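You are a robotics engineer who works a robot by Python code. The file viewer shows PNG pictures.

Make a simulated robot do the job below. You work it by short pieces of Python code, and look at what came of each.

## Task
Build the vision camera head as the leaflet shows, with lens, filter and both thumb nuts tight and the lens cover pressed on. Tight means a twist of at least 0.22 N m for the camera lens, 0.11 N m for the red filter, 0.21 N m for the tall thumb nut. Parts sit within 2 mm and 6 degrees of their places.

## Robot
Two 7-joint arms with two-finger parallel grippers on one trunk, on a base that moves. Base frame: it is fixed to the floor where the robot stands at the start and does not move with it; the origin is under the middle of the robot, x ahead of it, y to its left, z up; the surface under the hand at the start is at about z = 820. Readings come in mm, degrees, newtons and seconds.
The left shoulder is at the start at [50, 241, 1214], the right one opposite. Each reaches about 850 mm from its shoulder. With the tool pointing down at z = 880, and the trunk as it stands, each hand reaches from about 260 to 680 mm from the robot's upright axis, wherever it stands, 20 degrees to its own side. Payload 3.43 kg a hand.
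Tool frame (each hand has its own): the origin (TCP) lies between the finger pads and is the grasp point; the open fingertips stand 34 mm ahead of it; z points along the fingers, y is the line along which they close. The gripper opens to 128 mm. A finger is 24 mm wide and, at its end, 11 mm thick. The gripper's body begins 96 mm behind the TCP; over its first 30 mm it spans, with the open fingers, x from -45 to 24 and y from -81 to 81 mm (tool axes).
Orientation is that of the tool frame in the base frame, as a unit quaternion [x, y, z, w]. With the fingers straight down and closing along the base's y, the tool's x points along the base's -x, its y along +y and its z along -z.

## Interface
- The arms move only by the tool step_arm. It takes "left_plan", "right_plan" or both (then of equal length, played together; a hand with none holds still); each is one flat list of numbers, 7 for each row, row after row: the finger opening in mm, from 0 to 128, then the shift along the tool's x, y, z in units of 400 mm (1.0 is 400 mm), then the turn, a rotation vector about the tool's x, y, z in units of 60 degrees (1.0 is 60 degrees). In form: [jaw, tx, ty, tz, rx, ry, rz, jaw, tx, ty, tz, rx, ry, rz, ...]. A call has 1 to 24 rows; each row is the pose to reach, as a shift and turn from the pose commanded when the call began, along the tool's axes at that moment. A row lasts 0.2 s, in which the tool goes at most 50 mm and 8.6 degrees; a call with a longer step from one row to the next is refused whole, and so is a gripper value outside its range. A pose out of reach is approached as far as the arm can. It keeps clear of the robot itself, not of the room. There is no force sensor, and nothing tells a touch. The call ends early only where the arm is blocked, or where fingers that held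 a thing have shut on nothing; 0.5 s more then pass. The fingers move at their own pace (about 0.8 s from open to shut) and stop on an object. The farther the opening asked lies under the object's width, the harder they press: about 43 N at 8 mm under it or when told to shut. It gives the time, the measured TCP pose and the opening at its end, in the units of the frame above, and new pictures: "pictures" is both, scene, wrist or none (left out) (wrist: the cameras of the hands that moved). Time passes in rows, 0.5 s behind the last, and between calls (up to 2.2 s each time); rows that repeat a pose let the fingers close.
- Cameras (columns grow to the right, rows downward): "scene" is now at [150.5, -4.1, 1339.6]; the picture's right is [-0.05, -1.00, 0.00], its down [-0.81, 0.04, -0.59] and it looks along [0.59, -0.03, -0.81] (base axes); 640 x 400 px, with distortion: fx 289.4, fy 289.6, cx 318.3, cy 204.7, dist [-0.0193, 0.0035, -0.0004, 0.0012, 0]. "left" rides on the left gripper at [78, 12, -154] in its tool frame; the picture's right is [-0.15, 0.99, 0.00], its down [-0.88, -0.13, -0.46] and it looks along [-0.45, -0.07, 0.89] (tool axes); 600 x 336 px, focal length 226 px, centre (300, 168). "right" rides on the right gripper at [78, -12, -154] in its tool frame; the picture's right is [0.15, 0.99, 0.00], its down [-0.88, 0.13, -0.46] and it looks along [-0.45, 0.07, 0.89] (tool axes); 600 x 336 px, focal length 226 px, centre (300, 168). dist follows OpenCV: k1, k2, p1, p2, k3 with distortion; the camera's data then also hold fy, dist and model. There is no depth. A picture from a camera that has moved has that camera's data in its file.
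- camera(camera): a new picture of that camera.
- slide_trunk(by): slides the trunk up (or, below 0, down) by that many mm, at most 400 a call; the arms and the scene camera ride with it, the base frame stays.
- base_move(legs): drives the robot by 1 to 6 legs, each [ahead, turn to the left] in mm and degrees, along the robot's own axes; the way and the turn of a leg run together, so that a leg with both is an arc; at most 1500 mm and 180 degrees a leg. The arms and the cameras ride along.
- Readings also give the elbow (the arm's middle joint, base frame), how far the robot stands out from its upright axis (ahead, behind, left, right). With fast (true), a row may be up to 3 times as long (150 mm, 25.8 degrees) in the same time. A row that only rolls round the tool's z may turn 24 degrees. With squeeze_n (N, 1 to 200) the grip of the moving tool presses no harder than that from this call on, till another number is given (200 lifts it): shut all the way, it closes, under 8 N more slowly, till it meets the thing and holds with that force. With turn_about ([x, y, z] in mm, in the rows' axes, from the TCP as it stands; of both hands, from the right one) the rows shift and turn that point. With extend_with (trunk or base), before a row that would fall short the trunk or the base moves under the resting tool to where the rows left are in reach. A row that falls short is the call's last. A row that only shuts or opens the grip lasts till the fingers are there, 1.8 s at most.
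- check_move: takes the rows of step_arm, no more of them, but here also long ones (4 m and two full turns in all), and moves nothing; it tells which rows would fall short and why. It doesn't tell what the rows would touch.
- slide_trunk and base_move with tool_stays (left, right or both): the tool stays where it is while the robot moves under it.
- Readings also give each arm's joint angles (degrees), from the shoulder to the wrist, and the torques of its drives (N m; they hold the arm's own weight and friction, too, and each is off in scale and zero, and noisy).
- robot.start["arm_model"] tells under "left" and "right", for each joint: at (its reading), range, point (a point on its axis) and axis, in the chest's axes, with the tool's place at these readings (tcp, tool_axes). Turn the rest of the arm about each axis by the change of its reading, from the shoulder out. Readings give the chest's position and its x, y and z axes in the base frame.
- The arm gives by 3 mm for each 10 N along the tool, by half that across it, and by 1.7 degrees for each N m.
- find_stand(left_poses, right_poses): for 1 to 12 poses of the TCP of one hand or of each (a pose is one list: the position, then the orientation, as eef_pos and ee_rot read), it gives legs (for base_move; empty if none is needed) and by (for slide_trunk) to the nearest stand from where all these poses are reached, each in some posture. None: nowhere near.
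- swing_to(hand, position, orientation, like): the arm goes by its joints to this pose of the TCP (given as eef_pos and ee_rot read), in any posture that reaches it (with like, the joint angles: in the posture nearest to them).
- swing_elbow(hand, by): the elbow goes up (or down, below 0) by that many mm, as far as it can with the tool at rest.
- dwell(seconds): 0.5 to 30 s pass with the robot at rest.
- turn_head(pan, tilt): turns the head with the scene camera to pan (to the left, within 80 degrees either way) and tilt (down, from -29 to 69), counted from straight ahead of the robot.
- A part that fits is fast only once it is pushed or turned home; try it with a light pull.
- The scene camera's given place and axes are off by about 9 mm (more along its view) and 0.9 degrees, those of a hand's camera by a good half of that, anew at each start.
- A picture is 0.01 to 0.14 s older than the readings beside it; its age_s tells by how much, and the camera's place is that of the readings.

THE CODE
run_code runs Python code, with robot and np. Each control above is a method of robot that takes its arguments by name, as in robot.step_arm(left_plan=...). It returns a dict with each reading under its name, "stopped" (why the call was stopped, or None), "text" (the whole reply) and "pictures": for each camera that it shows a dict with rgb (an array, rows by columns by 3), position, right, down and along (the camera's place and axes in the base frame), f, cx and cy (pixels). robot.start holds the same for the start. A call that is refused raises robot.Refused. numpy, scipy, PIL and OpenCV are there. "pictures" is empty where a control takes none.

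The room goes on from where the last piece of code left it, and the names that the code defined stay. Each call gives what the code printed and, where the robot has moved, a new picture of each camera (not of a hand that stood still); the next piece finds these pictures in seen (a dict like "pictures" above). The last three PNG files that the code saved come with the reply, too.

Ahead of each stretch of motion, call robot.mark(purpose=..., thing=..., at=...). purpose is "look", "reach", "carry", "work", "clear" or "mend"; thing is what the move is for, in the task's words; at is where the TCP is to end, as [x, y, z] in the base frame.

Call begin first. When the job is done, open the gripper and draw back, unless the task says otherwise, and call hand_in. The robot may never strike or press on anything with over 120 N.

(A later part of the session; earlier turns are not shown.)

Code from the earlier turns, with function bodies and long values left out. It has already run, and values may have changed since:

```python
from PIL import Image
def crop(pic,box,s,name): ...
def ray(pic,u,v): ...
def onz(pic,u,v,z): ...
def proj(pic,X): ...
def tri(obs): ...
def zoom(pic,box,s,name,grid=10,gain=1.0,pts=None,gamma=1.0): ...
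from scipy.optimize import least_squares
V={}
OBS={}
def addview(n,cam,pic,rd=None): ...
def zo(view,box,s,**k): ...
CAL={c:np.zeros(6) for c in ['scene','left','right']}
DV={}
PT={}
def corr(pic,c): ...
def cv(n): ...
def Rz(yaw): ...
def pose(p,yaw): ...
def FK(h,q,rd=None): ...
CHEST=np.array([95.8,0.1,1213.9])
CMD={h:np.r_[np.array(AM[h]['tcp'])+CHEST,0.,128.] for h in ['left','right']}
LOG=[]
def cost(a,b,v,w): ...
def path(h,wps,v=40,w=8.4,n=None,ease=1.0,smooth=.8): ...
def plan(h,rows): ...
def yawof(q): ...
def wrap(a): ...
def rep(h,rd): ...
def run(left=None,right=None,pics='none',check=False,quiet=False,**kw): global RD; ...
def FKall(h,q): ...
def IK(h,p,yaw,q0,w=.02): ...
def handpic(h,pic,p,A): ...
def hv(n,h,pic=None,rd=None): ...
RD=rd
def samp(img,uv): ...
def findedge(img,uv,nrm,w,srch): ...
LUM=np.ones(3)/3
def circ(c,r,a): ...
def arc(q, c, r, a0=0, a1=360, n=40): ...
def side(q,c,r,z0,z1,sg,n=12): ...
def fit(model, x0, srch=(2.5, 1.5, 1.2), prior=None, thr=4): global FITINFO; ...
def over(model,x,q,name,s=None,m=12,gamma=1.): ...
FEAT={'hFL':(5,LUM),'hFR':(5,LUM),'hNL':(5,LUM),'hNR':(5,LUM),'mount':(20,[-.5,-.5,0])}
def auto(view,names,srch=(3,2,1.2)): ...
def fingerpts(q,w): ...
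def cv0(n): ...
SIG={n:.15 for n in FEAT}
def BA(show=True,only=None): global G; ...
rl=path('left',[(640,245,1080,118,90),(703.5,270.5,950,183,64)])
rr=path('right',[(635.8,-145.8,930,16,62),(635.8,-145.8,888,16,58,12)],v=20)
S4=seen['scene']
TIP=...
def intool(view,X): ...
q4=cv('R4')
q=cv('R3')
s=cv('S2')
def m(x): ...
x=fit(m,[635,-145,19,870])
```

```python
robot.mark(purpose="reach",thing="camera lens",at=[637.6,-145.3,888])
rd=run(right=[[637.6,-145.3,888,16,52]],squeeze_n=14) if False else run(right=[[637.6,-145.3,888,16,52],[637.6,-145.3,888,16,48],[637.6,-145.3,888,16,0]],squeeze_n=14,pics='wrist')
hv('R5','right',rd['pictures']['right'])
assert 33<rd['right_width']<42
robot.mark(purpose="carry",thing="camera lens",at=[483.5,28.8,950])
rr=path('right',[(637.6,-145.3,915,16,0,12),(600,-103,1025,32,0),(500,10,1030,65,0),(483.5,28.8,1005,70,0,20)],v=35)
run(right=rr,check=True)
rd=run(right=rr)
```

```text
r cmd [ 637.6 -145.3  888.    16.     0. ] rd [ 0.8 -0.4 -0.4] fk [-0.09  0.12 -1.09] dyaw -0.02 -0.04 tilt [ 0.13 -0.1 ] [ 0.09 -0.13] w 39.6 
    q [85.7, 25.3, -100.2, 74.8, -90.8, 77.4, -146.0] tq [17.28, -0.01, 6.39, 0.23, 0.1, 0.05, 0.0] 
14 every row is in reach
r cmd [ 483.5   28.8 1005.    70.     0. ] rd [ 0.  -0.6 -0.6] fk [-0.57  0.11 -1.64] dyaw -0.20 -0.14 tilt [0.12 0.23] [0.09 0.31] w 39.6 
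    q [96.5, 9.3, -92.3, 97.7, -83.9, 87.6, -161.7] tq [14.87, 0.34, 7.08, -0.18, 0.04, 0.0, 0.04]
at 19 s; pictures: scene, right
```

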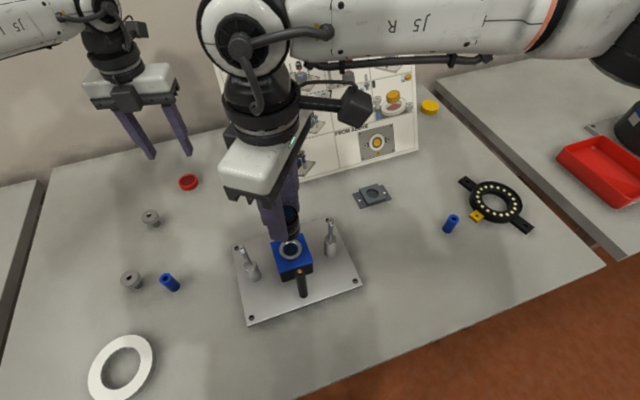

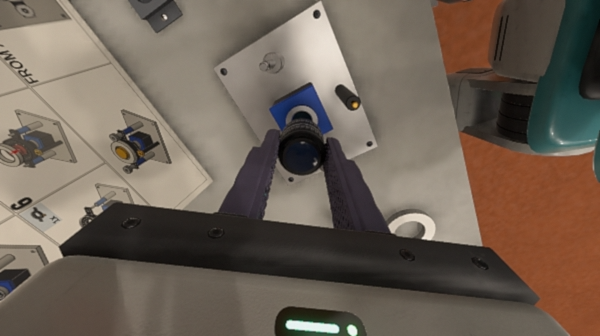

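```python
hv('R6','right');S6=seen['scene']
auto('R6',['hFR','hNR','hNL','hFL']);auto('R5',['hFR'])
BA(only=['mount','stL','stR','pin'])
def toolcam(view):
    q=dict(cv0(view));p,A=q['tcp'],q['A'];B=Rz(0).as_matrix()@A.T
    q['position']=B@(q['position']-p)
    for k in ('right','down','along'): q[k]=B@q[k]
    return q   # frame: TCP at origin, tool at yaw 0, z up
for v in ('R4','R5','R6'):
    q=toolcam(v)
    mm=lambda x:[(q,arc(q,[x[0],x[1],-9.3],x[2]),[1.5,0,-1.5])]
    print(v,fit(mm,[0,0,13.4]),FITINFO)
    mm=lambda x:[(q,arc(q,[x[0],x[1],-9.8],16.8,160,200),LUM)]+[(q,arc(q,[x[0],x[1],-15.8],19.8,a,a+25),LUM) for a in (115,220)]
    print(v,fit(mm,[0,0]),FITINFO)
print(intool('R6',PT['mount']))
q=cv('R6')
zoom(q,(245,40,375,185),8,'a.png',gamma=.7,pts=np.vstack([proj(q,arc(q,PT['mount'],19.5)[0]),proj(q,PT['stR']),proj(q,PT['pin'])]))
s=dict(cv('S2'),rgb=S6['rgb'])
zoom(s,(260,175,400,275),9,'b.png',gamma=.7,pts=np.vstack([proj(s,arc(s,[483.5,28.8,z],12.5,-90,90,9)[0]) for z in (940,)]))
zoom(np.rot90(q['rgb'],-1),(40,0,320,220),5,'c.png',grid=0)
```

```text
R6 hFR [223.92  71.73] d [-0.09  0.36] r 4.53 41 0.07
R6 hNR [316.82  14.36] d [-0.2   0.22] r 4.43 41 0.02
R6 hNL [369.66 143.89] d [-0.31  0.22] r 4.39 41 0.01
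R6 hFL [291.17 179.47] d [-0.33  0.19] r 4.53 41 0.09
R5 hFR [427.37 124.73] d [0.27 0.18] r 4.72 41 0.1
cost 46.47908246092234 378 159 G [11.53  1.01 34.04]
scene [ 6.28  3.14 12.34  0.6  -0.39  1.05] [1.09 1.31 1.06 0.13 0.11 0.09]
left [-0.48  2.5   0.76 -0.15 -0.06 -0.09] [0.31 0.47 0.91 0.09 0.07 0.06]
right [-0.28  4.99  0.26  0.12 -0.15 -0.33] [0.26 0.42 0.87 0.07 0.06 0.06]
mount [483.46  28.84 891.55] [0.27 0.25 0.92] S0:0.1 L0:0.1 R0:0.1 S2:0.1 L2:0.1 R2:0.1 R3:0.1
stL [463.58  97.91 944.62] [0.37 0.37 0.95] S0:0.3 L0:0.5 R0:0.6 L2:0.3 R2:0.7
stR [503.13 -40.2  944.64] [0.34 0.33 0.95] S0:0.3 R0:0.4 L2:0.4 R3:0.6
pin [425.43  12.21 930.2 ] [0.38 0.39 1.02] S0:0.3 L0:0.3 R0:0.6 S2:0.3 L2:0.2 R2:0.5
S2 [ 0.2   0.03  0.05  0.02 -0.01  0.02]
L2 [0.05 0.01 0.01 0.   0.   0.  ]
R2 [ 0.06 -0.    0.06  0.02  0.    0.01]
R3 [ 0.16 -0.1   0.04 -0.01  0.02 -0.04]
R4 [-0.18 -0.11  0.07  0.01 -0.02  0.01]
L4 [-0.06  0.04 -0.03 -0.01 -0.01  0.  ]
R5 [ 0.01 -0.14 -0.03  0.01  0.   -0.01]
R6 [-0.1  -0.07  0.    0.   -0.02  0.01]
R4 [ 2.18 -0.1  13.16] {'n': 38, 'med': 0.12, 'sd': array([0.1 , 0.08, 0.07])}
R4 [ 1.81 -0.07] {'n': 120, 'med': 0.09, 'sd': array([0.04, 0.04])}
R5 [ 0.59 -0.07 13.2 ] {'n': 36, 'med': 0.27, 'sd': array([0.16, 0.09, 0.09])}
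R5 [ 0.16 -0.1 ] {'n': 120, 'med': 0.1, 'sd': array([0.04, 0.04])}
R6 [ 0.42  0.09 13.03] {'n': 34, 'med': 0.23, 'sd': array([0.11, 0.1 , 0.07])}
R6 [ 0.22 -0.01] {'n': 119, 'med': 0.09, 'sd': array([0.04, 0.04])}
[  0.44  -0.03 112.59]
at 19 s; pictures: a.png, b.png, c.png
```

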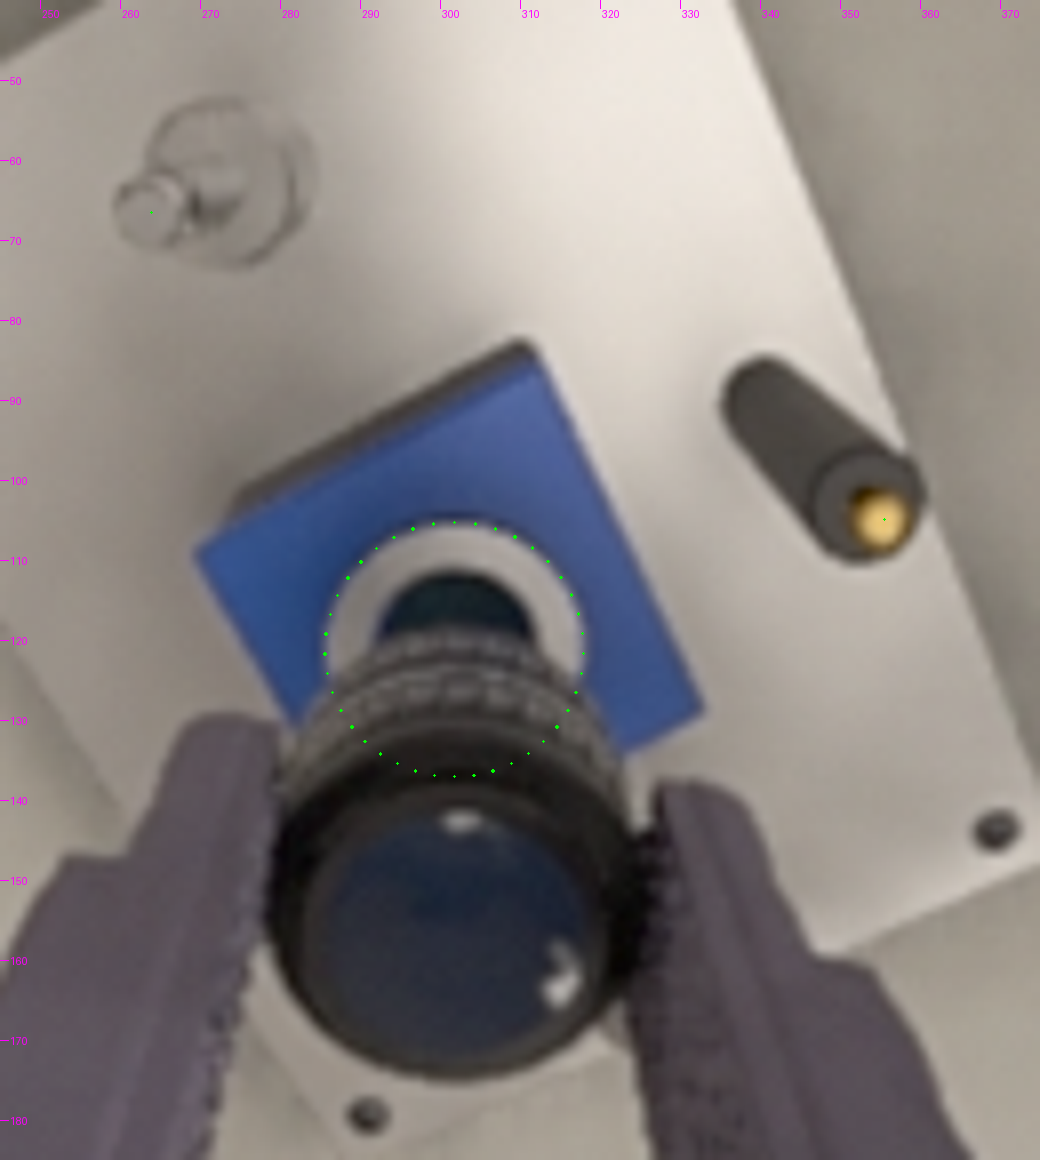

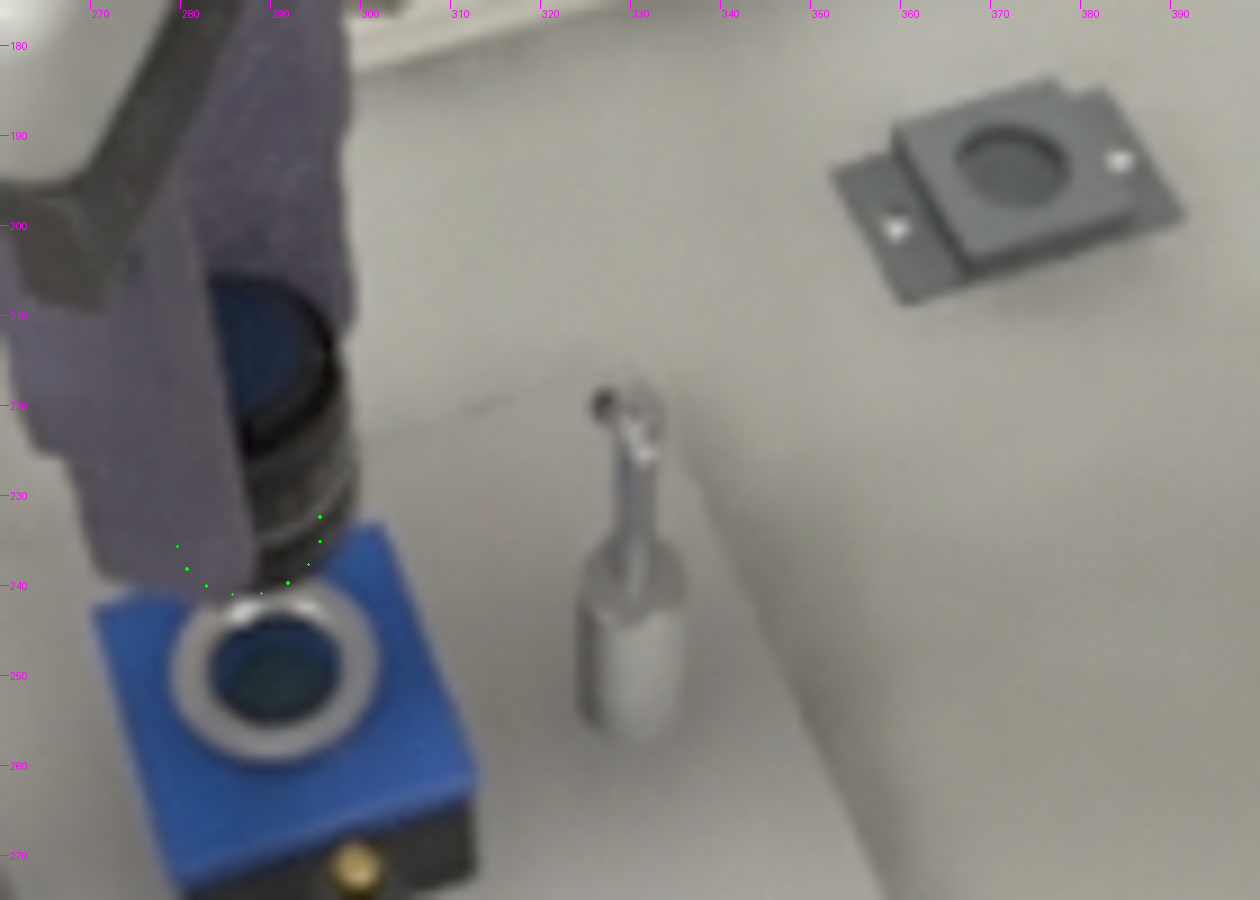

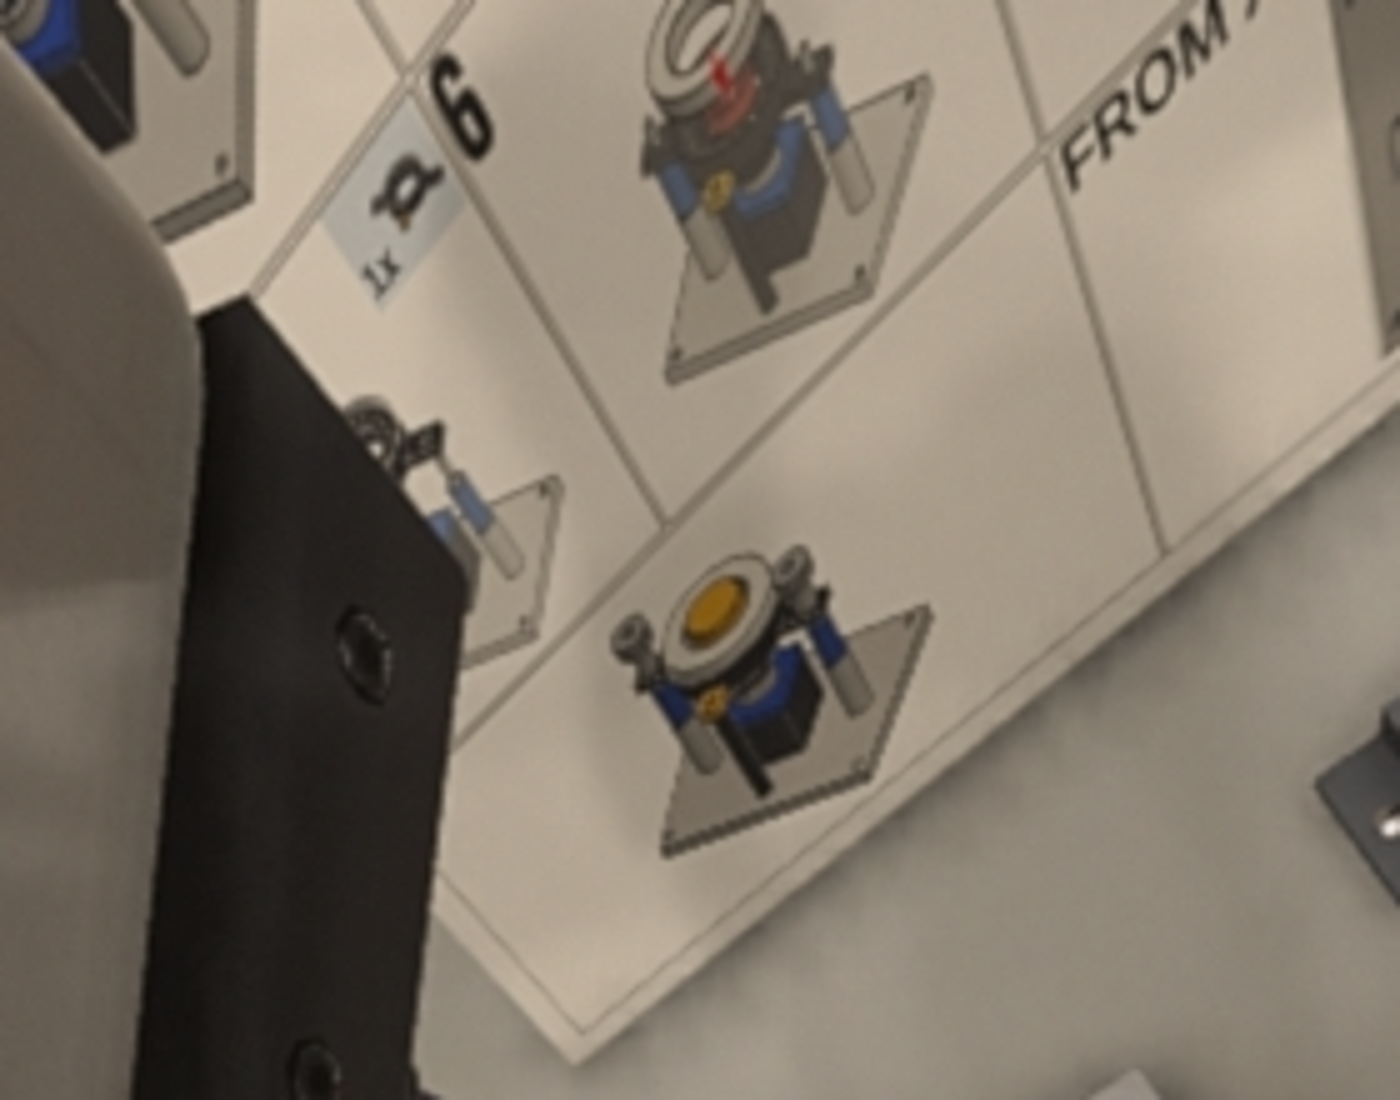

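```python
def lag(h,rd=None):
    rd=rd or RD;return FK(h,rd[h+'_joint angles'])[0]-rd['cmd'][h][:3]
def short(h,rd=None):
    rd=rd or RD;c=rd['cmd'][h];p,A=FK(h,rd[h+'_joint angles']);y,t=yawof(rd[h+'_ee_rot'])
    print('z %.1f yaw %.0f'%(c[2],c[3]),'fk',p-c[:3],'rd',np.array(rd[h+'_eef_pos'])-c[:3],'dyaw %.2f %.2f'%(wrap(y-c[3]),wrap(yawof(A)[0]-c[3])),'tilt',t,'w',rd[h+'_width'],'J7',rd[h+'_joint angles'][6],'tq',rd[h+'_joint torques'])
def creep(h,zmin,step=2,lim=1.2,base=None):
    base=lag(h)[2] if base is None else base
    while CMD[h][2]>zmin+.01:
        c=CMD[h].copy();c[2]=max(zmin,c[2]-step);run(**{h:[c]},quiet=True);short(h)
        if lag(h)[2]-base>lim: return True
    return False
rd=run(right=path('right',[(483.5,28.7,957,70,0)],v=18))
print(creep('right',945))
```

```text
r cmd [483.5  28.7 957.   70.    0. ] rd [ 1.4 -0.1 -0.1] fk [ 1.12 -0.65 -0.12] dyaw -0.20 -0.27 tilt [0.12 0.23] [0.11 0.21] w 39.6 
    q [92.2, 9.1, -96.1, 97.5, -88.7, 83.8, -161.5] tq [15.07, 0.41, 7.3, 0.29, 0.03, -0.02, 0.02] 
z 955.0 yaw 70 fk [ 0.49  0.21 -0.42] rd [ 1.   1.  -0.6] dyaw -0.20 -0.26 tilt [0.12 0.23] w 39.6 J7 -161.4 tq [14.62, -0.35, 7.42, -0.16, 0.13, 0.07, -0.04]
z 953.0 yaw 70 fk [ 0.72  0.06 -0.71] rd [ 1.2 -0.9  0.2] dyaw -0.20 -0.23 tilt [0.12 0.23] w 39.6 J7 -161.4 tq [14.84, -0.31, 7.19, 0.18, 0.02, 0.01, 0.01]
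z 951.0 yaw 70 fk [ 0.27  0.52 -0.45] rd [1.  0.4 0. ] dyaw -0.20 -0.23 tilt [0.12 0.23] w 39.6 J7 -161.4 tq [14.63, -0.29, 6.83, 0.14, -0.03, -0.02, 0.0]
z 949.0 yaw 70 fk [-0.1   0.41 -0.75] rd [ 0.   0.8 -0.6] dyaw -0.20 -0.20 tilt [0.12 0.23] w 39.2 J7 -161.3 tq [15.72, -0.1, 7.43, -0.13, -0.21, -0.05, -0.05]
z 947.0 yaw 70 fk [0.64 0.33 1.27] rd [0.  0.8 1.4] dyaw -0.20 -0.21 tilt [0.12 0.23] w 39.4 J7 -161.5 tq [13.32, 0.0, 5.69, -0.52, -0.79, -0.31, -0.03]
True
at 23 s; pictures: scene, right
```

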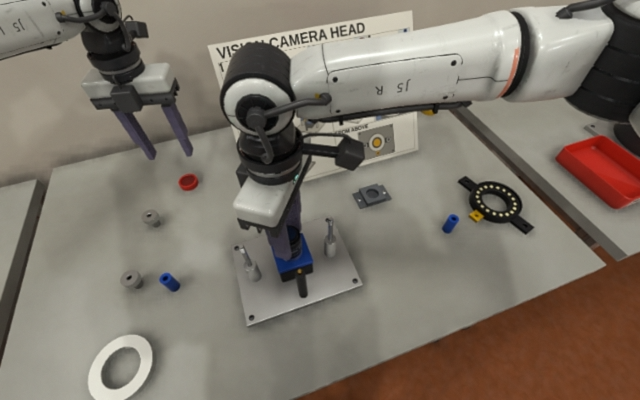

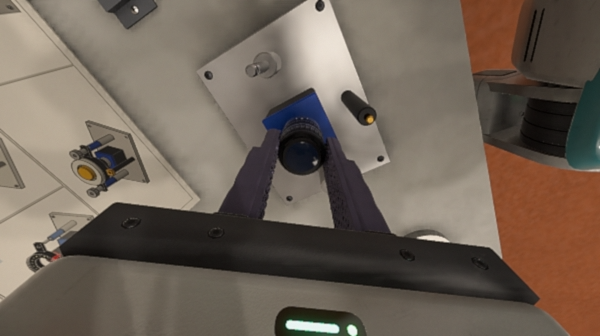

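```python
hv('R7','right')
def turn(h,by,step=20,pics='wrist',**kw):
    n=int(np.ceil(abs(by)/step));c=CMD[h]
    rd=run(**{h:[c+[0,0,0,by*(i+1)/n,0] for i in range(n)]},quiet=True,pics=pics,**kw);short(h);return rd
robot.mark(purpose="work",thing="camera lens",at=[483.5,28.7,947])
for i in range(3):
    rd=turn('right',-100);hv('R8%d'%i,'right',rd['pictures']['right'])
    if abs(rd['right_joint torques'][6])>.25: break
```

```text
z 947.0 yaw -30 fk [0.26 0.19 1.59] rd [0.1 0.7 1.1] dyaw -0.02 -0.05 tilt [0.03 0.11] w 39.4 J7 -61.6 tq [13.64, -0.24, 6.32, -0.28, 0.05, -0.03, 0.05]
z 947.0 yaw -130 fk [ 0.41 -0.03 -1.47] rd [-0.1  0.6  0.9] dyaw -0.31 -0.31 tilt [-0.06 -0.15] w 39.4 J7 38.5 tq [14.16, 0.14, 6.09, -0.65, -0.34, -0.28, -0.02]
z 947.0 yaw -230 fk [-0.49  0.76 -2.93] rd [-0.9 -0.4  1.3] dyaw -0.31 -0.27 tilt [ 0. -0.] w 39.4 J7 138.6 tq [13.89, -0.31, 5.72, -0.01, 0.06, 0.11, 0.07]
at 27 s; pictures: scene, right
```

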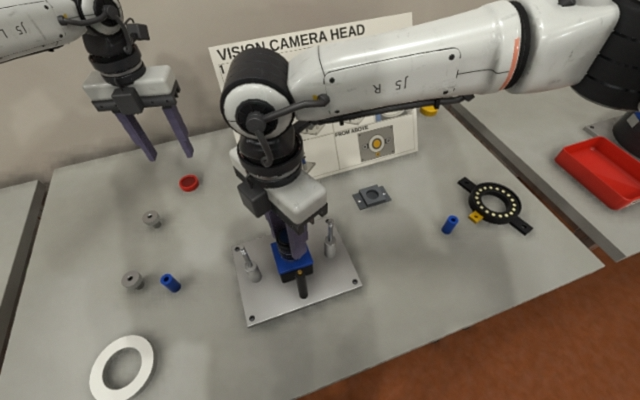

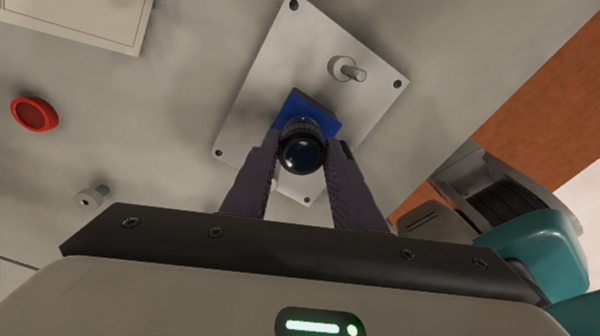

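```python
for r_ in LOG[-10:]: print(r_['chest position'],r_['trunk travel left (down, up)'],r_['left_eef_pos'],r_['left_joint angles'],r_['right_joint angles'])
ims=[]
for v in ('R6','R7','R80','R81','R82'):
    zoom(V[v]['pic'],(270,100,335,180),5,'t.png',gamma=.55);ims.append(np.array(Image.open('t.png')))
Image.fromarray(np.hstack(ims)).save('a.png')
import os;os.remove('t.png')
```

```text
[95.4, 0.0, 1214.2] [-386.0, 15.0] [704.9, 269.7, 951.0] [94.4, 29.3, -105.8, 55.2, -79.1, 80.8, 27.5] [96.5, 9.3, -92.3, 97.7, -83.9, 87.6, -161.7]
[95.4, 0.0, 1214.2] [-386.0, 15.0] [704.9, 269.8, 951.0] [94.4, 29.3, -105.8, 55.2, -79.1, 80.8, 27.5] [92.2, 9.1, -96.1, 97.5, -88.7, 83.8, -161.5]
[95.3, 0.0, 1214.2] [-386.0, 15.0] [704.8, 269.8, 951.0] [94.4, 29.3, -105.8, 55.2, -79.1, 80.8, 27.5] [92.0, 9.0, -96.3, 97.5, -88.9, 83.5, -161.4]
[95.4, 0.0, 1214.2] [-386.0, 15.0] [704.9, 269.8, 951.0] [94.4, 29.3, -105.8, 55.2, -79.1, 80.8, 27.5] [91.8, 9.0, -96.5, 97.5, -89.2, 83.3, -161.4]
[95.4, 0.0, 1214.2] [-386.0, 15.0] [704.9, 269.8, 951.0] [94.4, 29.3, -105.8, 55.2, -79.1, 80.8, 27.5] [91.6, 8.9, -96.6, 97.4, -89.3, 83.2, -161.4]
[95.2, 0.0, 1214.1] [-386.0, 15.0] [704.8, 269.7, 951.1] [94.4, 29.3, -105.8, 55.2, -79.1, 80.8, 27.5] [91.4, 8.9, -96.8, 97.5, -89.6, 83.0, -161.3]
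[95.6, 0.2, 1213.8] [-386.0, 15.0] [703.7, 270.3, 952.4] [94.4, 29.3, -105.8, 55.2, -79.1, 80.8, 27.5] [91.4, 8.9, -96.8, 97.3, -89.5, 83.0, -161.5]
[95.9, 0.2, 1213.4] [-386.0, 15.0] [704.0, 270.3, 952.1] [94.4, 29.3, -105.8, 55.2, -79.1, 80.9, 27.5] [92.4, 8.6, -97.8, 97.2, -88.6, 82.3, -61.6]
[95.5, -0.9, 1215.9] [-386.0, 15.0] [703.8, 270.2, 952.7] [94.2, 29.3, -105.8, 55.2, -79.2, 80.7, 27.5] [93.1, 8.4, -99.1, 97.0, -87.9, 81.1, 38.5]
[94.3, 0.9, 1218.5] [-386.0, 15.0] [704.0, 270.5, 951.9] [94.0, 29.2, -105.9, 55.1, -79.2, 80.5, 27.5] [93.8, 8.2, -100.1, 97.1, -87.3, 80.0, 138.6]
at 27 s; pictures: a.png
```

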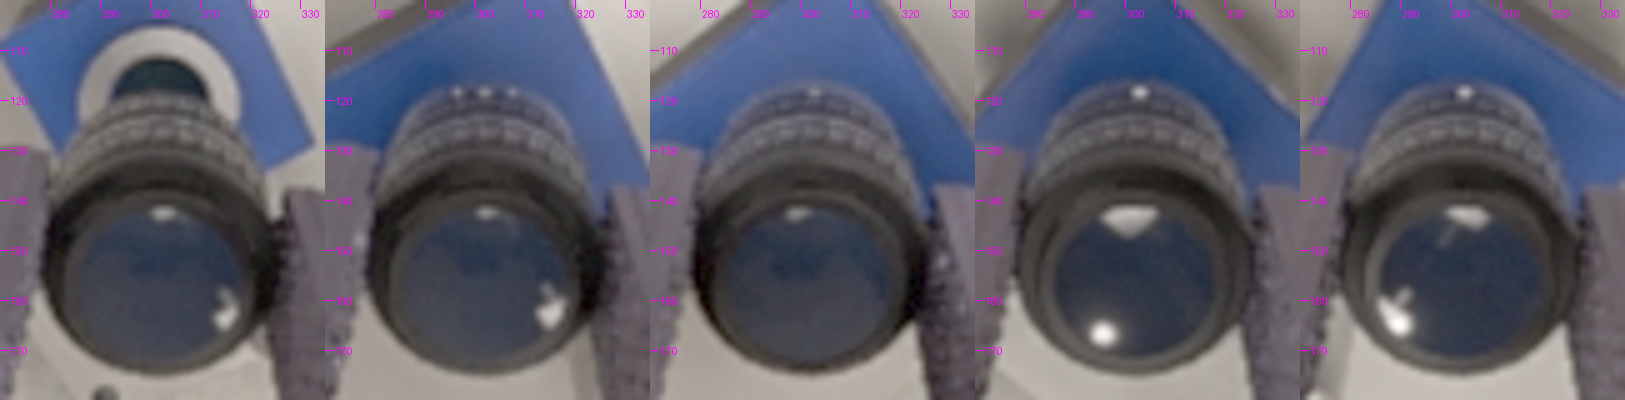

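```python
def truetcp(view):
    q=cv(view);q0=cv0(view);A=np.c_[q['right'],q['down'],q['along']];A0=np.c_[q0['right'],q0['down'],q0['along']]
    return q['position']+A@A0.T@(q['tcp']-q0['position']),A@A0.T@q['A']
for r_ in LOG[-5:]: print(lag('left',r_))
for v in ('R7','R80','R81','R82'):
    V[v]['loose']=3;auto(v,['hFR','hNR','hNL','hFL'])
ims=[]
for v in ('R7','R80','R81','R82'):
    zoom(V[v]['pic'],(180,0,430,230),3,'t.png',pts=list(OBS[v].values()),grid=0);ims.append(np.array(Image.open('t.png')))
Image.fromarray(np.vstack([np.hstack(ims[:2]),np.hstack(ims[2:])])).save('a.png');os.remove('t.png')
```

```text
[1.27 0.52 1.15]
[1.27 0.52 1.15]
[0.9  0.69 1.15]
[ 0.9   0.72 -0.8 ]
[ 0.83  0.4  -3.07]
R7 hFR [208.75  75.38] d [-0.06 -0.14] r 4.65 41 0.01
R7 hNR [320.02   5.86] d [0.5 0. ] r 4.55 31 0.02
R7 hNL [380.69 158.79] d [ 0.83 -0.87] r 4.40 41 0.03
R7 hFL [289.56 198.46] d [ 0.13 -0.96] r 4.57 41 0.07
R80 hFR [278.92 196.97] d [-0.57  0.53] r 4.60 41 0.1
R80 hNR [206.85 122.65] d [-0.18  0.44] r 4.59 41 0.0
R80 hNL [334.67  10.32] d [-0.06 -0.07] r 4.55 41 0.09
R80 hFL [397.59 118.95] d [-0.44 -0.02] r 4.62 41 0.01
R81 hFR [394.71 130.88] d [-0.27  0.96] r 4.57 41 0.02
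R81 hNR [317.23 198.63] d [0.67 1.2 ] r 4.51 41 0.03
R81 hNL [205.01 110.82] d [1.18 0.01] r 4.49 41 0.01
R81 hFL [278.73   7.61] d [ 0.28 -0.39] r 4.56 39 0.02
R82 hFR [293.9    5.18] d [-0.31  0.43] r 4.53 28 0.09
R82 hNR [397.61  84.24] d [0.89 0.72] r 4.52 41 0.03
R82 hNL [307.08 199.93] d [ 1.26 -0.92] r 4.54 41 0.1
R82 hFL [218.71 153.03] d [ 0.22 -1.27] r 4.40 41 0.09
at 27 s; pictures: a.png
```

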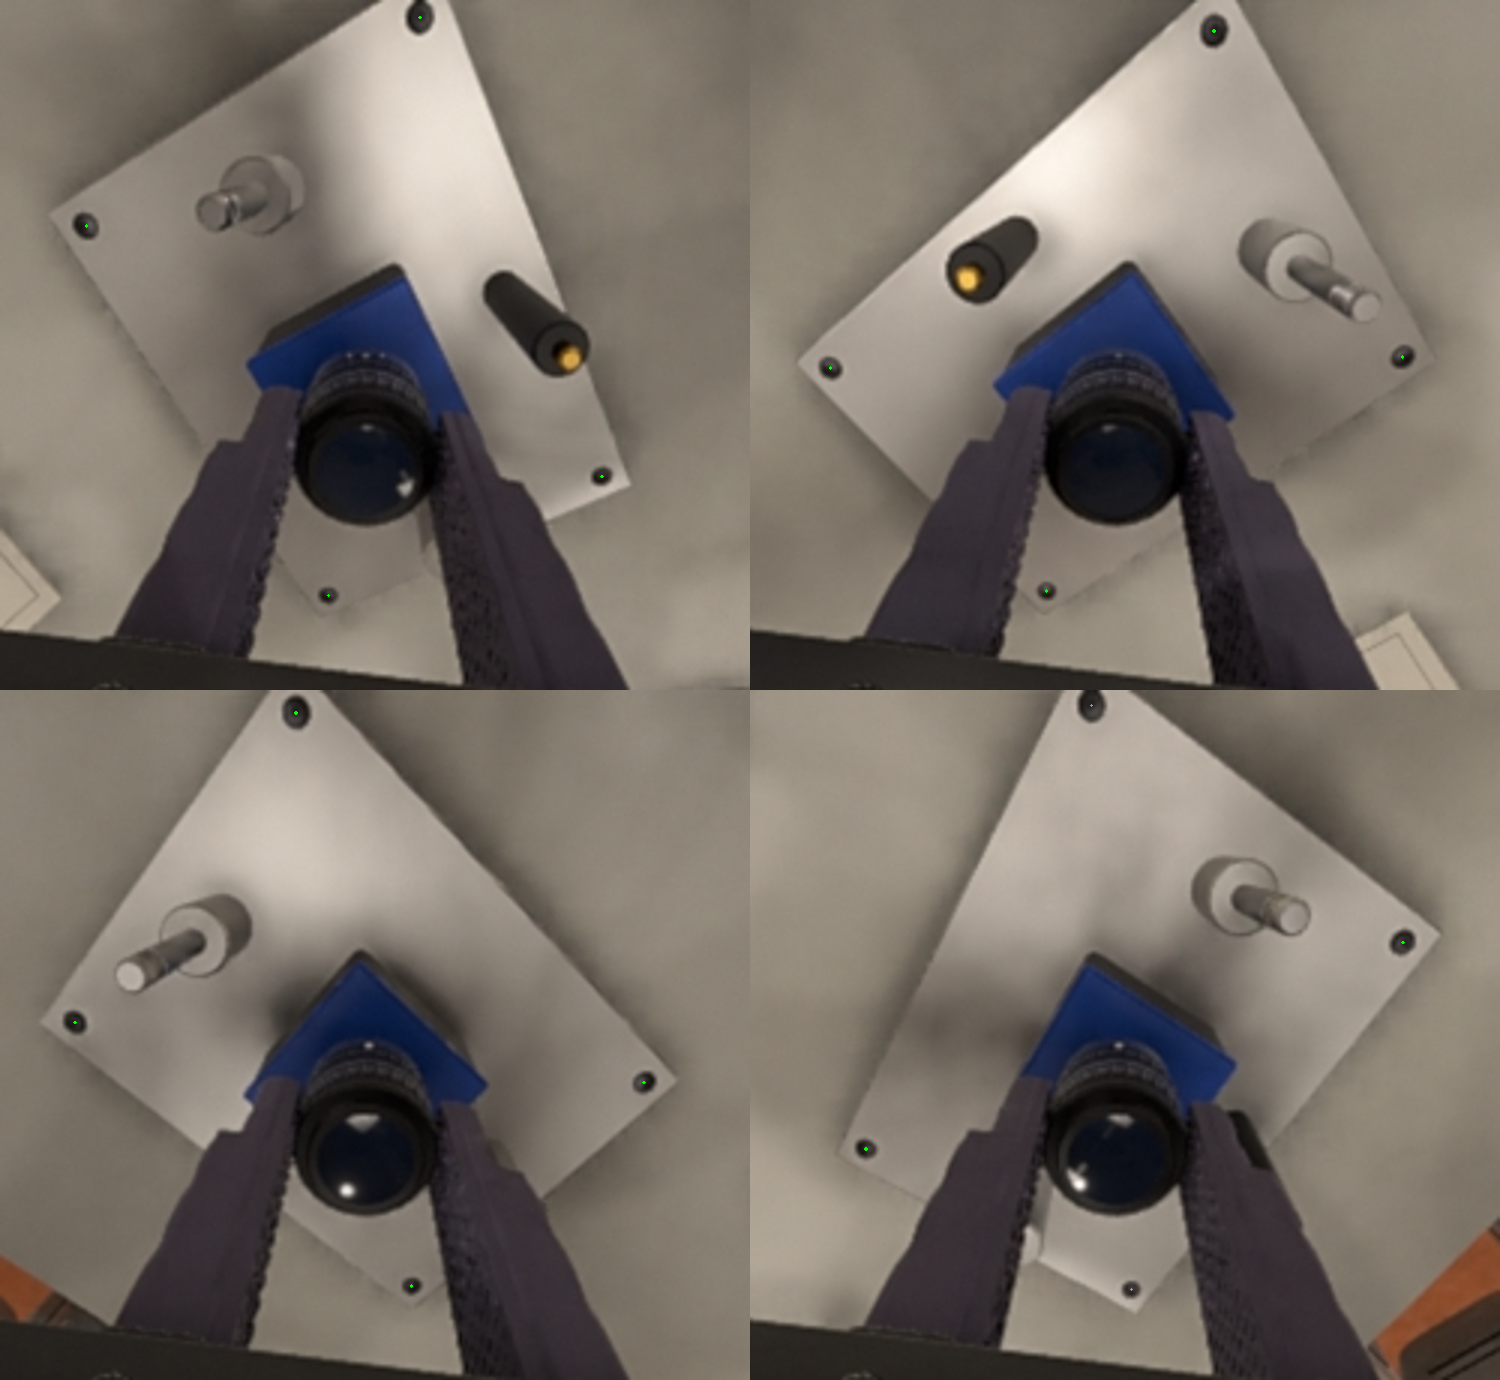

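```python
FEAT['stL']=(3.9,-LUM);FEAT['stR']=(3.9,-LUM)
auto('R80',['stL'],(1.5,1.2));auto('R81',['stL'],(1.5,1.2));auto('R82',['stR'],(1.5,1.2));auto('R7',['stR'],(1.5,1.2));auto('R3',['stR'],(1.5,1.2))
zo('R7',(180,0),3,pin=(571,358));zo('R80',(180,0),3,pin=(966.5-750,279));zo('R6',(245,40),8,pin=(884,521),stR=(148,214))
SIG['stL']=SIG['stR']=.25
for v in ('S0','L0','R0','L2','R2'):
    for n in ('stL','stR','pin'): OBS[v].pop(n,None)
for v,dz in (('R7',.6),('R80',.8),('R81',1.3),('R82',2.6)):
    V[v]['pic']['position']=V[v]['pic']['position']+[0,0,dz];V[v]['pic']['tcp']=V[v]['pic']['tcp']+[0,0,dz];V[v]['loose']=2
BA(only=['mount','stL','stR','pin','hFL','hFR','hNL','hNR'])
for v in ('R3','R4','R5','R6','R7','R80','R81','R82'): p,A=truetcp(v);print(v,p,p-V[v]['cmd'][:3],yawof(A))
```

```text
R80 stL [385.35 102.65] d [0.07 0.21] r 2.96 41 0.07
R81 stL [223.58  95.64] d [0.72 0.1 ] r 2.99 41 0.04
R82 stR [362.9   77.09] d [-0.73 -0.19] r 3.77 18 0.16
R7 stR [252.41  70.43] d [-0.68 -0.42] r 3.37 23 0.22
R3 stR [483.28  54.77] d [-0.05  0.67] r 3.27 41 0.08
cost 52.80792540478737 424 183 G [11.55  1.06 34.05]
scene [ 6.5   2.91 12.15  0.59 -0.41  1.05] [1.09 1.34 1.03 0.13 0.11 0.08]
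left [-0.53  2.39  0.61 -0.18 -0.05 -0.1 ] [0.31 0.48 0.86 0.09 0.07 0.06]
right [-0.28  4.73 -0.01  0.04 -0.15 -0.34] [0.21 0.38 0.8  0.05 0.05 0.05]
mount [483.44  28.8  891.73] [0.22 0.22 0.88] S0:0.0 L0:0.1 R0:0.2 S2:0.1 L2:0.0 R2:0.1 R3:0.0
stL [463.87  98.1  945.73] [0.28 0.28 0.9 ] R80:0.2 R81:0.0
stR [502.87 -40.49 945.74] [0.25 0.23 0.9 ] R3:0.5 R6:0.5 R7:0.6 R82:0.5
pin [425.7   12.05 930.45] [0.29 0.29 1.07] S2:0.2 R6:0.2 R7:0.3 R80:0.2
hFL [523.74 138.2  832.12] [0.26 0.28 0.89] S0:0.1 L0:0.0 R0:0.2 S2:0.0 L2:0.0 R2:0.0 R3:0.1 R6:0.1 R7:0.0 R80:0.1 R81:0.1 R82:0.1
hFR [575.59 -42.41 832.09] [0.22 0.2  0.89] L0:0.1 L2:0.1 R2:0.1 R3:0.1 R4:0.1 L4:0.0 R5:0.0 R6:0.0 R7:0.1 R80:0.0 R81:0.1 R82:0.1
hNL [391.16 100.12 832.1 ] [0.28 0.28 0.89] S0:0.1 L0:0.1 R0:0.1 S2:0.1 L2:0.0 R2:0.1 R3:0.1 R6:0.1 R7:0.0 R80:0.1 R81:0.0 R82:0.1
hNR [443.02 -80.54 832.05] [0.25 0.23 0.89] S0:0.0 L0:0.1 R0:0.0 S2:0.1 L2:0.0 R2:0.1 R6:0.1 R7:0.1 R80:0.0 R81:0.0 R82:0.1
R4 [-0.19 -0.03  0.11  0.   -0.02  0.02]
L4 [-0.1   0.05  0.02 -0.01 -0.02 -0.  ]
R5 [-0.02 -0.05 -0.    0.   -0.   -0.  ]
R6 [-0.   -0.28  0.07 -0.   -0.03  0.  ]
R7 [-0.35  0.65 -0.41  0.06  0.13  0.03]
R80 [ 0.22  0.34  0.26  0.05 -0.05  0.01]
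R81 [-0.11  0.33 -0.39  0.01  0.01 -0.05]
R82 [-0.56 -0.51  0.22 -0.03  0.12  0.03]
R3 [ 632.   -145.91  999.56] [ 0.    0.09 -0.44] (np.float64(16.005882832972222), array([ 0.01, -0.  ]))
R4 [ 635.92 -145.78  887.49] [ 0.12  0.02 -0.51] (np.float64(16.000957096411298), array([ 0.16, -0.12]))
R5 [ 637.51 -145.28  887.43] [-0.09  0.02 -0.57] (np.float64(15.972174728299645), array([ 0.11, -0.12]))
R6 [ 483.27   28.63 1003.99] [-0.23 -0.17 -1.01] (np.float64(69.81442431845696), array([0.13, 0.26]))
R7 [483.82  29.08 948.81] [0.32 0.38 1.81] (np.float64(69.82902101225442), array([-0.06,  0.22]))
R80 [483.94  28.76 948.46] [0.44 0.06 1.46] (np.float64(-30.06077498567955), array([-0.03,  0.04]))
R81 [483.59  28.66 948.04] [ 0.09 -0.04  1.04] (np.float64(-130.26067950977813), array([-0.08, -0.08]))
R82 [483.58  29.06 947.76] [0.08 0.36 0.76] (np.float64(129.73427906324113), array([-0.16, -0.03]))
at 27 s; pictures: none, as the robot has not moved
```

```python
rd=turn('right',-30,step=15)
```

```text
z 947.0 yaw -260 fk [ 0.01  0.58 -2.85] rd [-0.8 -0.3  1.3] dyaw -0.51 -0.40 tilt [-0.07 -0.09] w 39.4 J7 168.7 tq [14.07, -0.26, 5.55, -0.06, 0.11, 0.12, 0.08]
at 28 s; pictures: scene, right
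```

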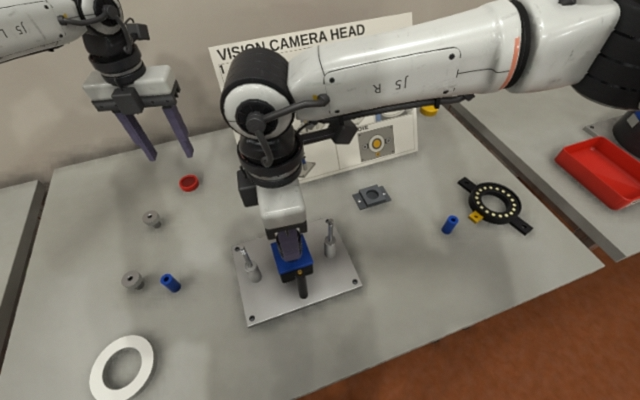

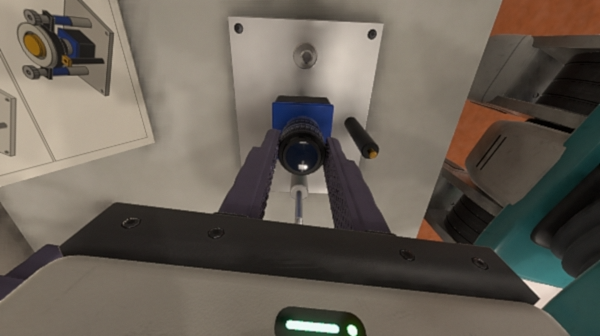

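```python
CHEST[2]+=4.2
hv('R9','right')
def regrip(h,back,opening,dz=0,**kw):
    c=CMD[h].copy();c[4]=opening;n=int(np.ceil(back/23.9))
    rows=[c]+[c+[0,0,0,back*(i+1)/n,0] for i in range(n)]
    e=rows[-1].copy();e[4]=0;e[2]+=dz
    rd=run(**{h:rows+[e]},quiet=True,**kw);short(h);return rd
regrip('right',286,50)
for i in range(4):
    rd=turn('right',-72,step=18);hv('R10%d'%i,'right',rd['pictures']['right'])
    if abs(rd['right_joint torques'][6])>.2: break
```

```text
z 947.0 yaw 26 fk [-1.02 -0.25 -0.3 ] rd [-0.4  0.6  0.6] dyaw 0.24 0.29 tilt [0.2  0.16] w 39.3 J7 -117.5 tq [14.72, 0.21, 6.96, 0.35, 0.07, 0.03, -0.01]
z 947.0 yaw -46 fk [-0.64 -0.05  1.7 ] rd [ 0.   0.7 -0.6] dyaw -0.16 0.01 tilt [-0.02  0.26] w 39.3 J7 -45.6 tq [15.95, 1.79, 7.41, -0.7, -0.33, 0.63, 0.09]
z 947.0 yaw -118 fk [0.36 0.04 0.16] rd [-0.9  0.2 -2.1] dyaw -0.31 -0.33 tilt [0.04 0.16] w 39.2 J7 26.6 tq [15.5, 1.49, 6.94, 0.15, -0.1, 0.81, 0.09]
z 947.0 yaw -190 fk [ 0.39  0.09 -1.36] rd [ 1.1 -0.2 -0.7] dyaw 0.02 0.02 tilt [0.24 0.09] w 39.2 J7 98.5 tq [17.36, 0.68, 8.68, 0.35, 0.05, 0.23, -0.03]
z 947.0 yaw -262 fk [-0.3  -0.01 -1.93] rd [-0.4 -0.2 -0.1] dyaw 0.03 0.10 tilt [ 0.1  -0.24] w 39.2 J7 170.5 tq [17.72, -0.65, 9.52, -0.56, -0.18, -0.45, 0.06]
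at 38 s; pictures: scene
```

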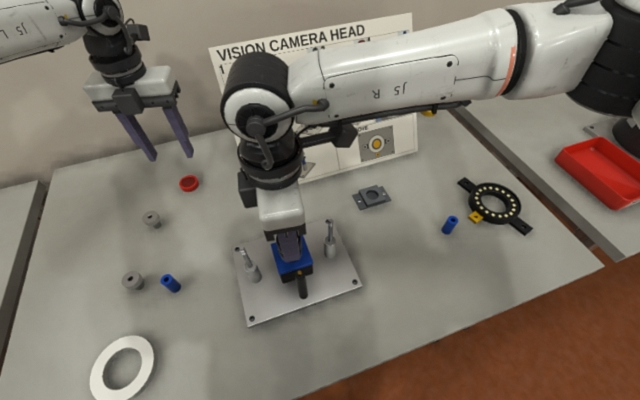

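```python
import io,contextlib
def pnp(view,names=('hFR','hNR','hNL','hFL'),show=True):
    q=cv0(view);ob={}
    for n in names:
        r,w=FEAT[n];c=PT[n];uv=proj(q,c)
        if not(5<uv[0]<595 and 5<uv[1]<235 or V[view]['cam']=='scene'): continue
        try: x=fit(lambda x:[(q,arc(q,[x[0],x[1],c[2]],x[2]),w)],[c[0],c[1],4.6],srch=(3,2,1.2),prior=lambda x:(x[2]-4.6)*.5,thr=8)
        except Exception as e: continue
        if FITINFO['n']>=36 and abs(x[2]-4.55)<.35 and FITINFO['med']<.16: ob[n]=tuple(proj(q,[x[0],x[1],c[2]]))
    OBS[view].update(ob);ob=OBS[view]
    def f(d):
        q=corr(V[view]['pic'],CAL[V[view]['cam']]+d)
        return np.concatenate([d/[2,2,2,.06,.06,.06]]+[(proj(q,PT[n])-ob[n])/SIG.get(n,.4) for n in ob])
    s=least_squares(f,np.zeros(6));DV[view]=s.x;V[view]['loose']=2.5
    if V[view]['cam']=='scene': print(view,list(ob),s.x,s.cost);return
    p,A=truetcp(view);y,t=yawof(A)
    if show: print(view,len(ob),'true',p,'-cmd',p-V[view]['cmd'][:3],'dyaw %.2f'%wrap(y-V[view]['cmd'][3]),'tilt',t,'cost %.1f'%s.cost)
    return p,A
def strip(views,box,s,name,gamma=.55):
    ims=[]
    for v in views:
        b=io.BytesIO();b.name='t.png';zoom(V[v]['pic'] if isinstance(v,str) else v,box,s,b,gamma=gamma);b.seek(0);ims.append(np.array(Image.open(b)))
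    k=max(1,1600//ims[0].shape[1]);k=min(k,len(ims))
    while len(ims)%k: ims.append(ims[0]*0)
    Image.fromarray(np.vstack([np.hstack(ims[i:i+k]) for i in range(0,len(ims),k)])).save(name)
vs=['R7','R80','R81','R82','R9','R100','R101','R102','R103']
for v in vs:
    pnp(v);q=toolcam(v)
    mm=lambda x:[(q,arc(q,[0,x[1],-9.8+x[0]],16.8,160,200),LUM)]+[(q,arc(q,[0,x[1],-15.8+x[0]],19.8,a,a+25),LUM) for a in (115,220)]
    print('    lens dz in hand',fit(mm,[0,0]))
strip(vs[3:],(270,100,335,180),8,'a.png')
```

```text
R7 6 true [483.77  29.07 948.9 ] -cmd [0.27 0.37 1.9 ] dyaw -0.17 tilt [-0.02  0.22] cost 5.7
    lens dz in hand [0.22 0.02]
R80 6 true [483.92  28.74 948.46] -cmd [0.42 0.04 1.46] dyaw -0.06 tilt [-0.02  0.05] cost 1.2
    lens dz in hand [-0.07 -0.07]
R81 5 true [483.58  28.66 948.06] -cmd [ 0.08 -0.04  1.06] dyaw -0.27 tilt [-0.07 -0.08] cost 0.5
    lens dz in hand [ 0.28 -0.1 ]
R82 5 true [483.55  29.04 947.68] -cmd [0.05 0.34 0.68] dyaw -0.27 tilt [-0.14 -0.01] cost 5.2
    lens dz in hand [ 0.16 -0.13]
R9 2 true [483.56  29.19 947.92] -cmd [0.06 0.49 0.92] dyaw -0.40 tilt [-0.06 -0.01] cost 1.0
    lens dz in hand [ 0.5  -0.08]
R100 3 true [483.23  29.36 946.07] -cmd [-0.27  0.66 -0.93] dyaw -0.03 tilt [-0.07  0.18] cost 1.4
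    lens dz in hand [ 3.23 -0.18]
R101 3 true [483.9   29.26 946.1 ] -cmd [ 0.4   0.56 -0.9 ] dyaw -0.26 tilt [-0.01  0.16] cost 1.4
    lens dz in hand [ 3.29 -0.21]
R102 3 true [483.9   28.53 945.88] -cmd [ 0.4  -0.17 -1.12] dyaw -0.00 tilt [0.23 0.11] cost 0.2
    lens dz in hand [ 3.12 -0.22]
R103 2 true [483.68  28.45 945.93] -cmd [ 0.18 -0.25 -1.07] dyaw 0.16 tilt [ 0.11 -0.26] cost 3.7
    lens dz in hand [ 3.55 -0.14]
at 38 s; pictures: a.png
```

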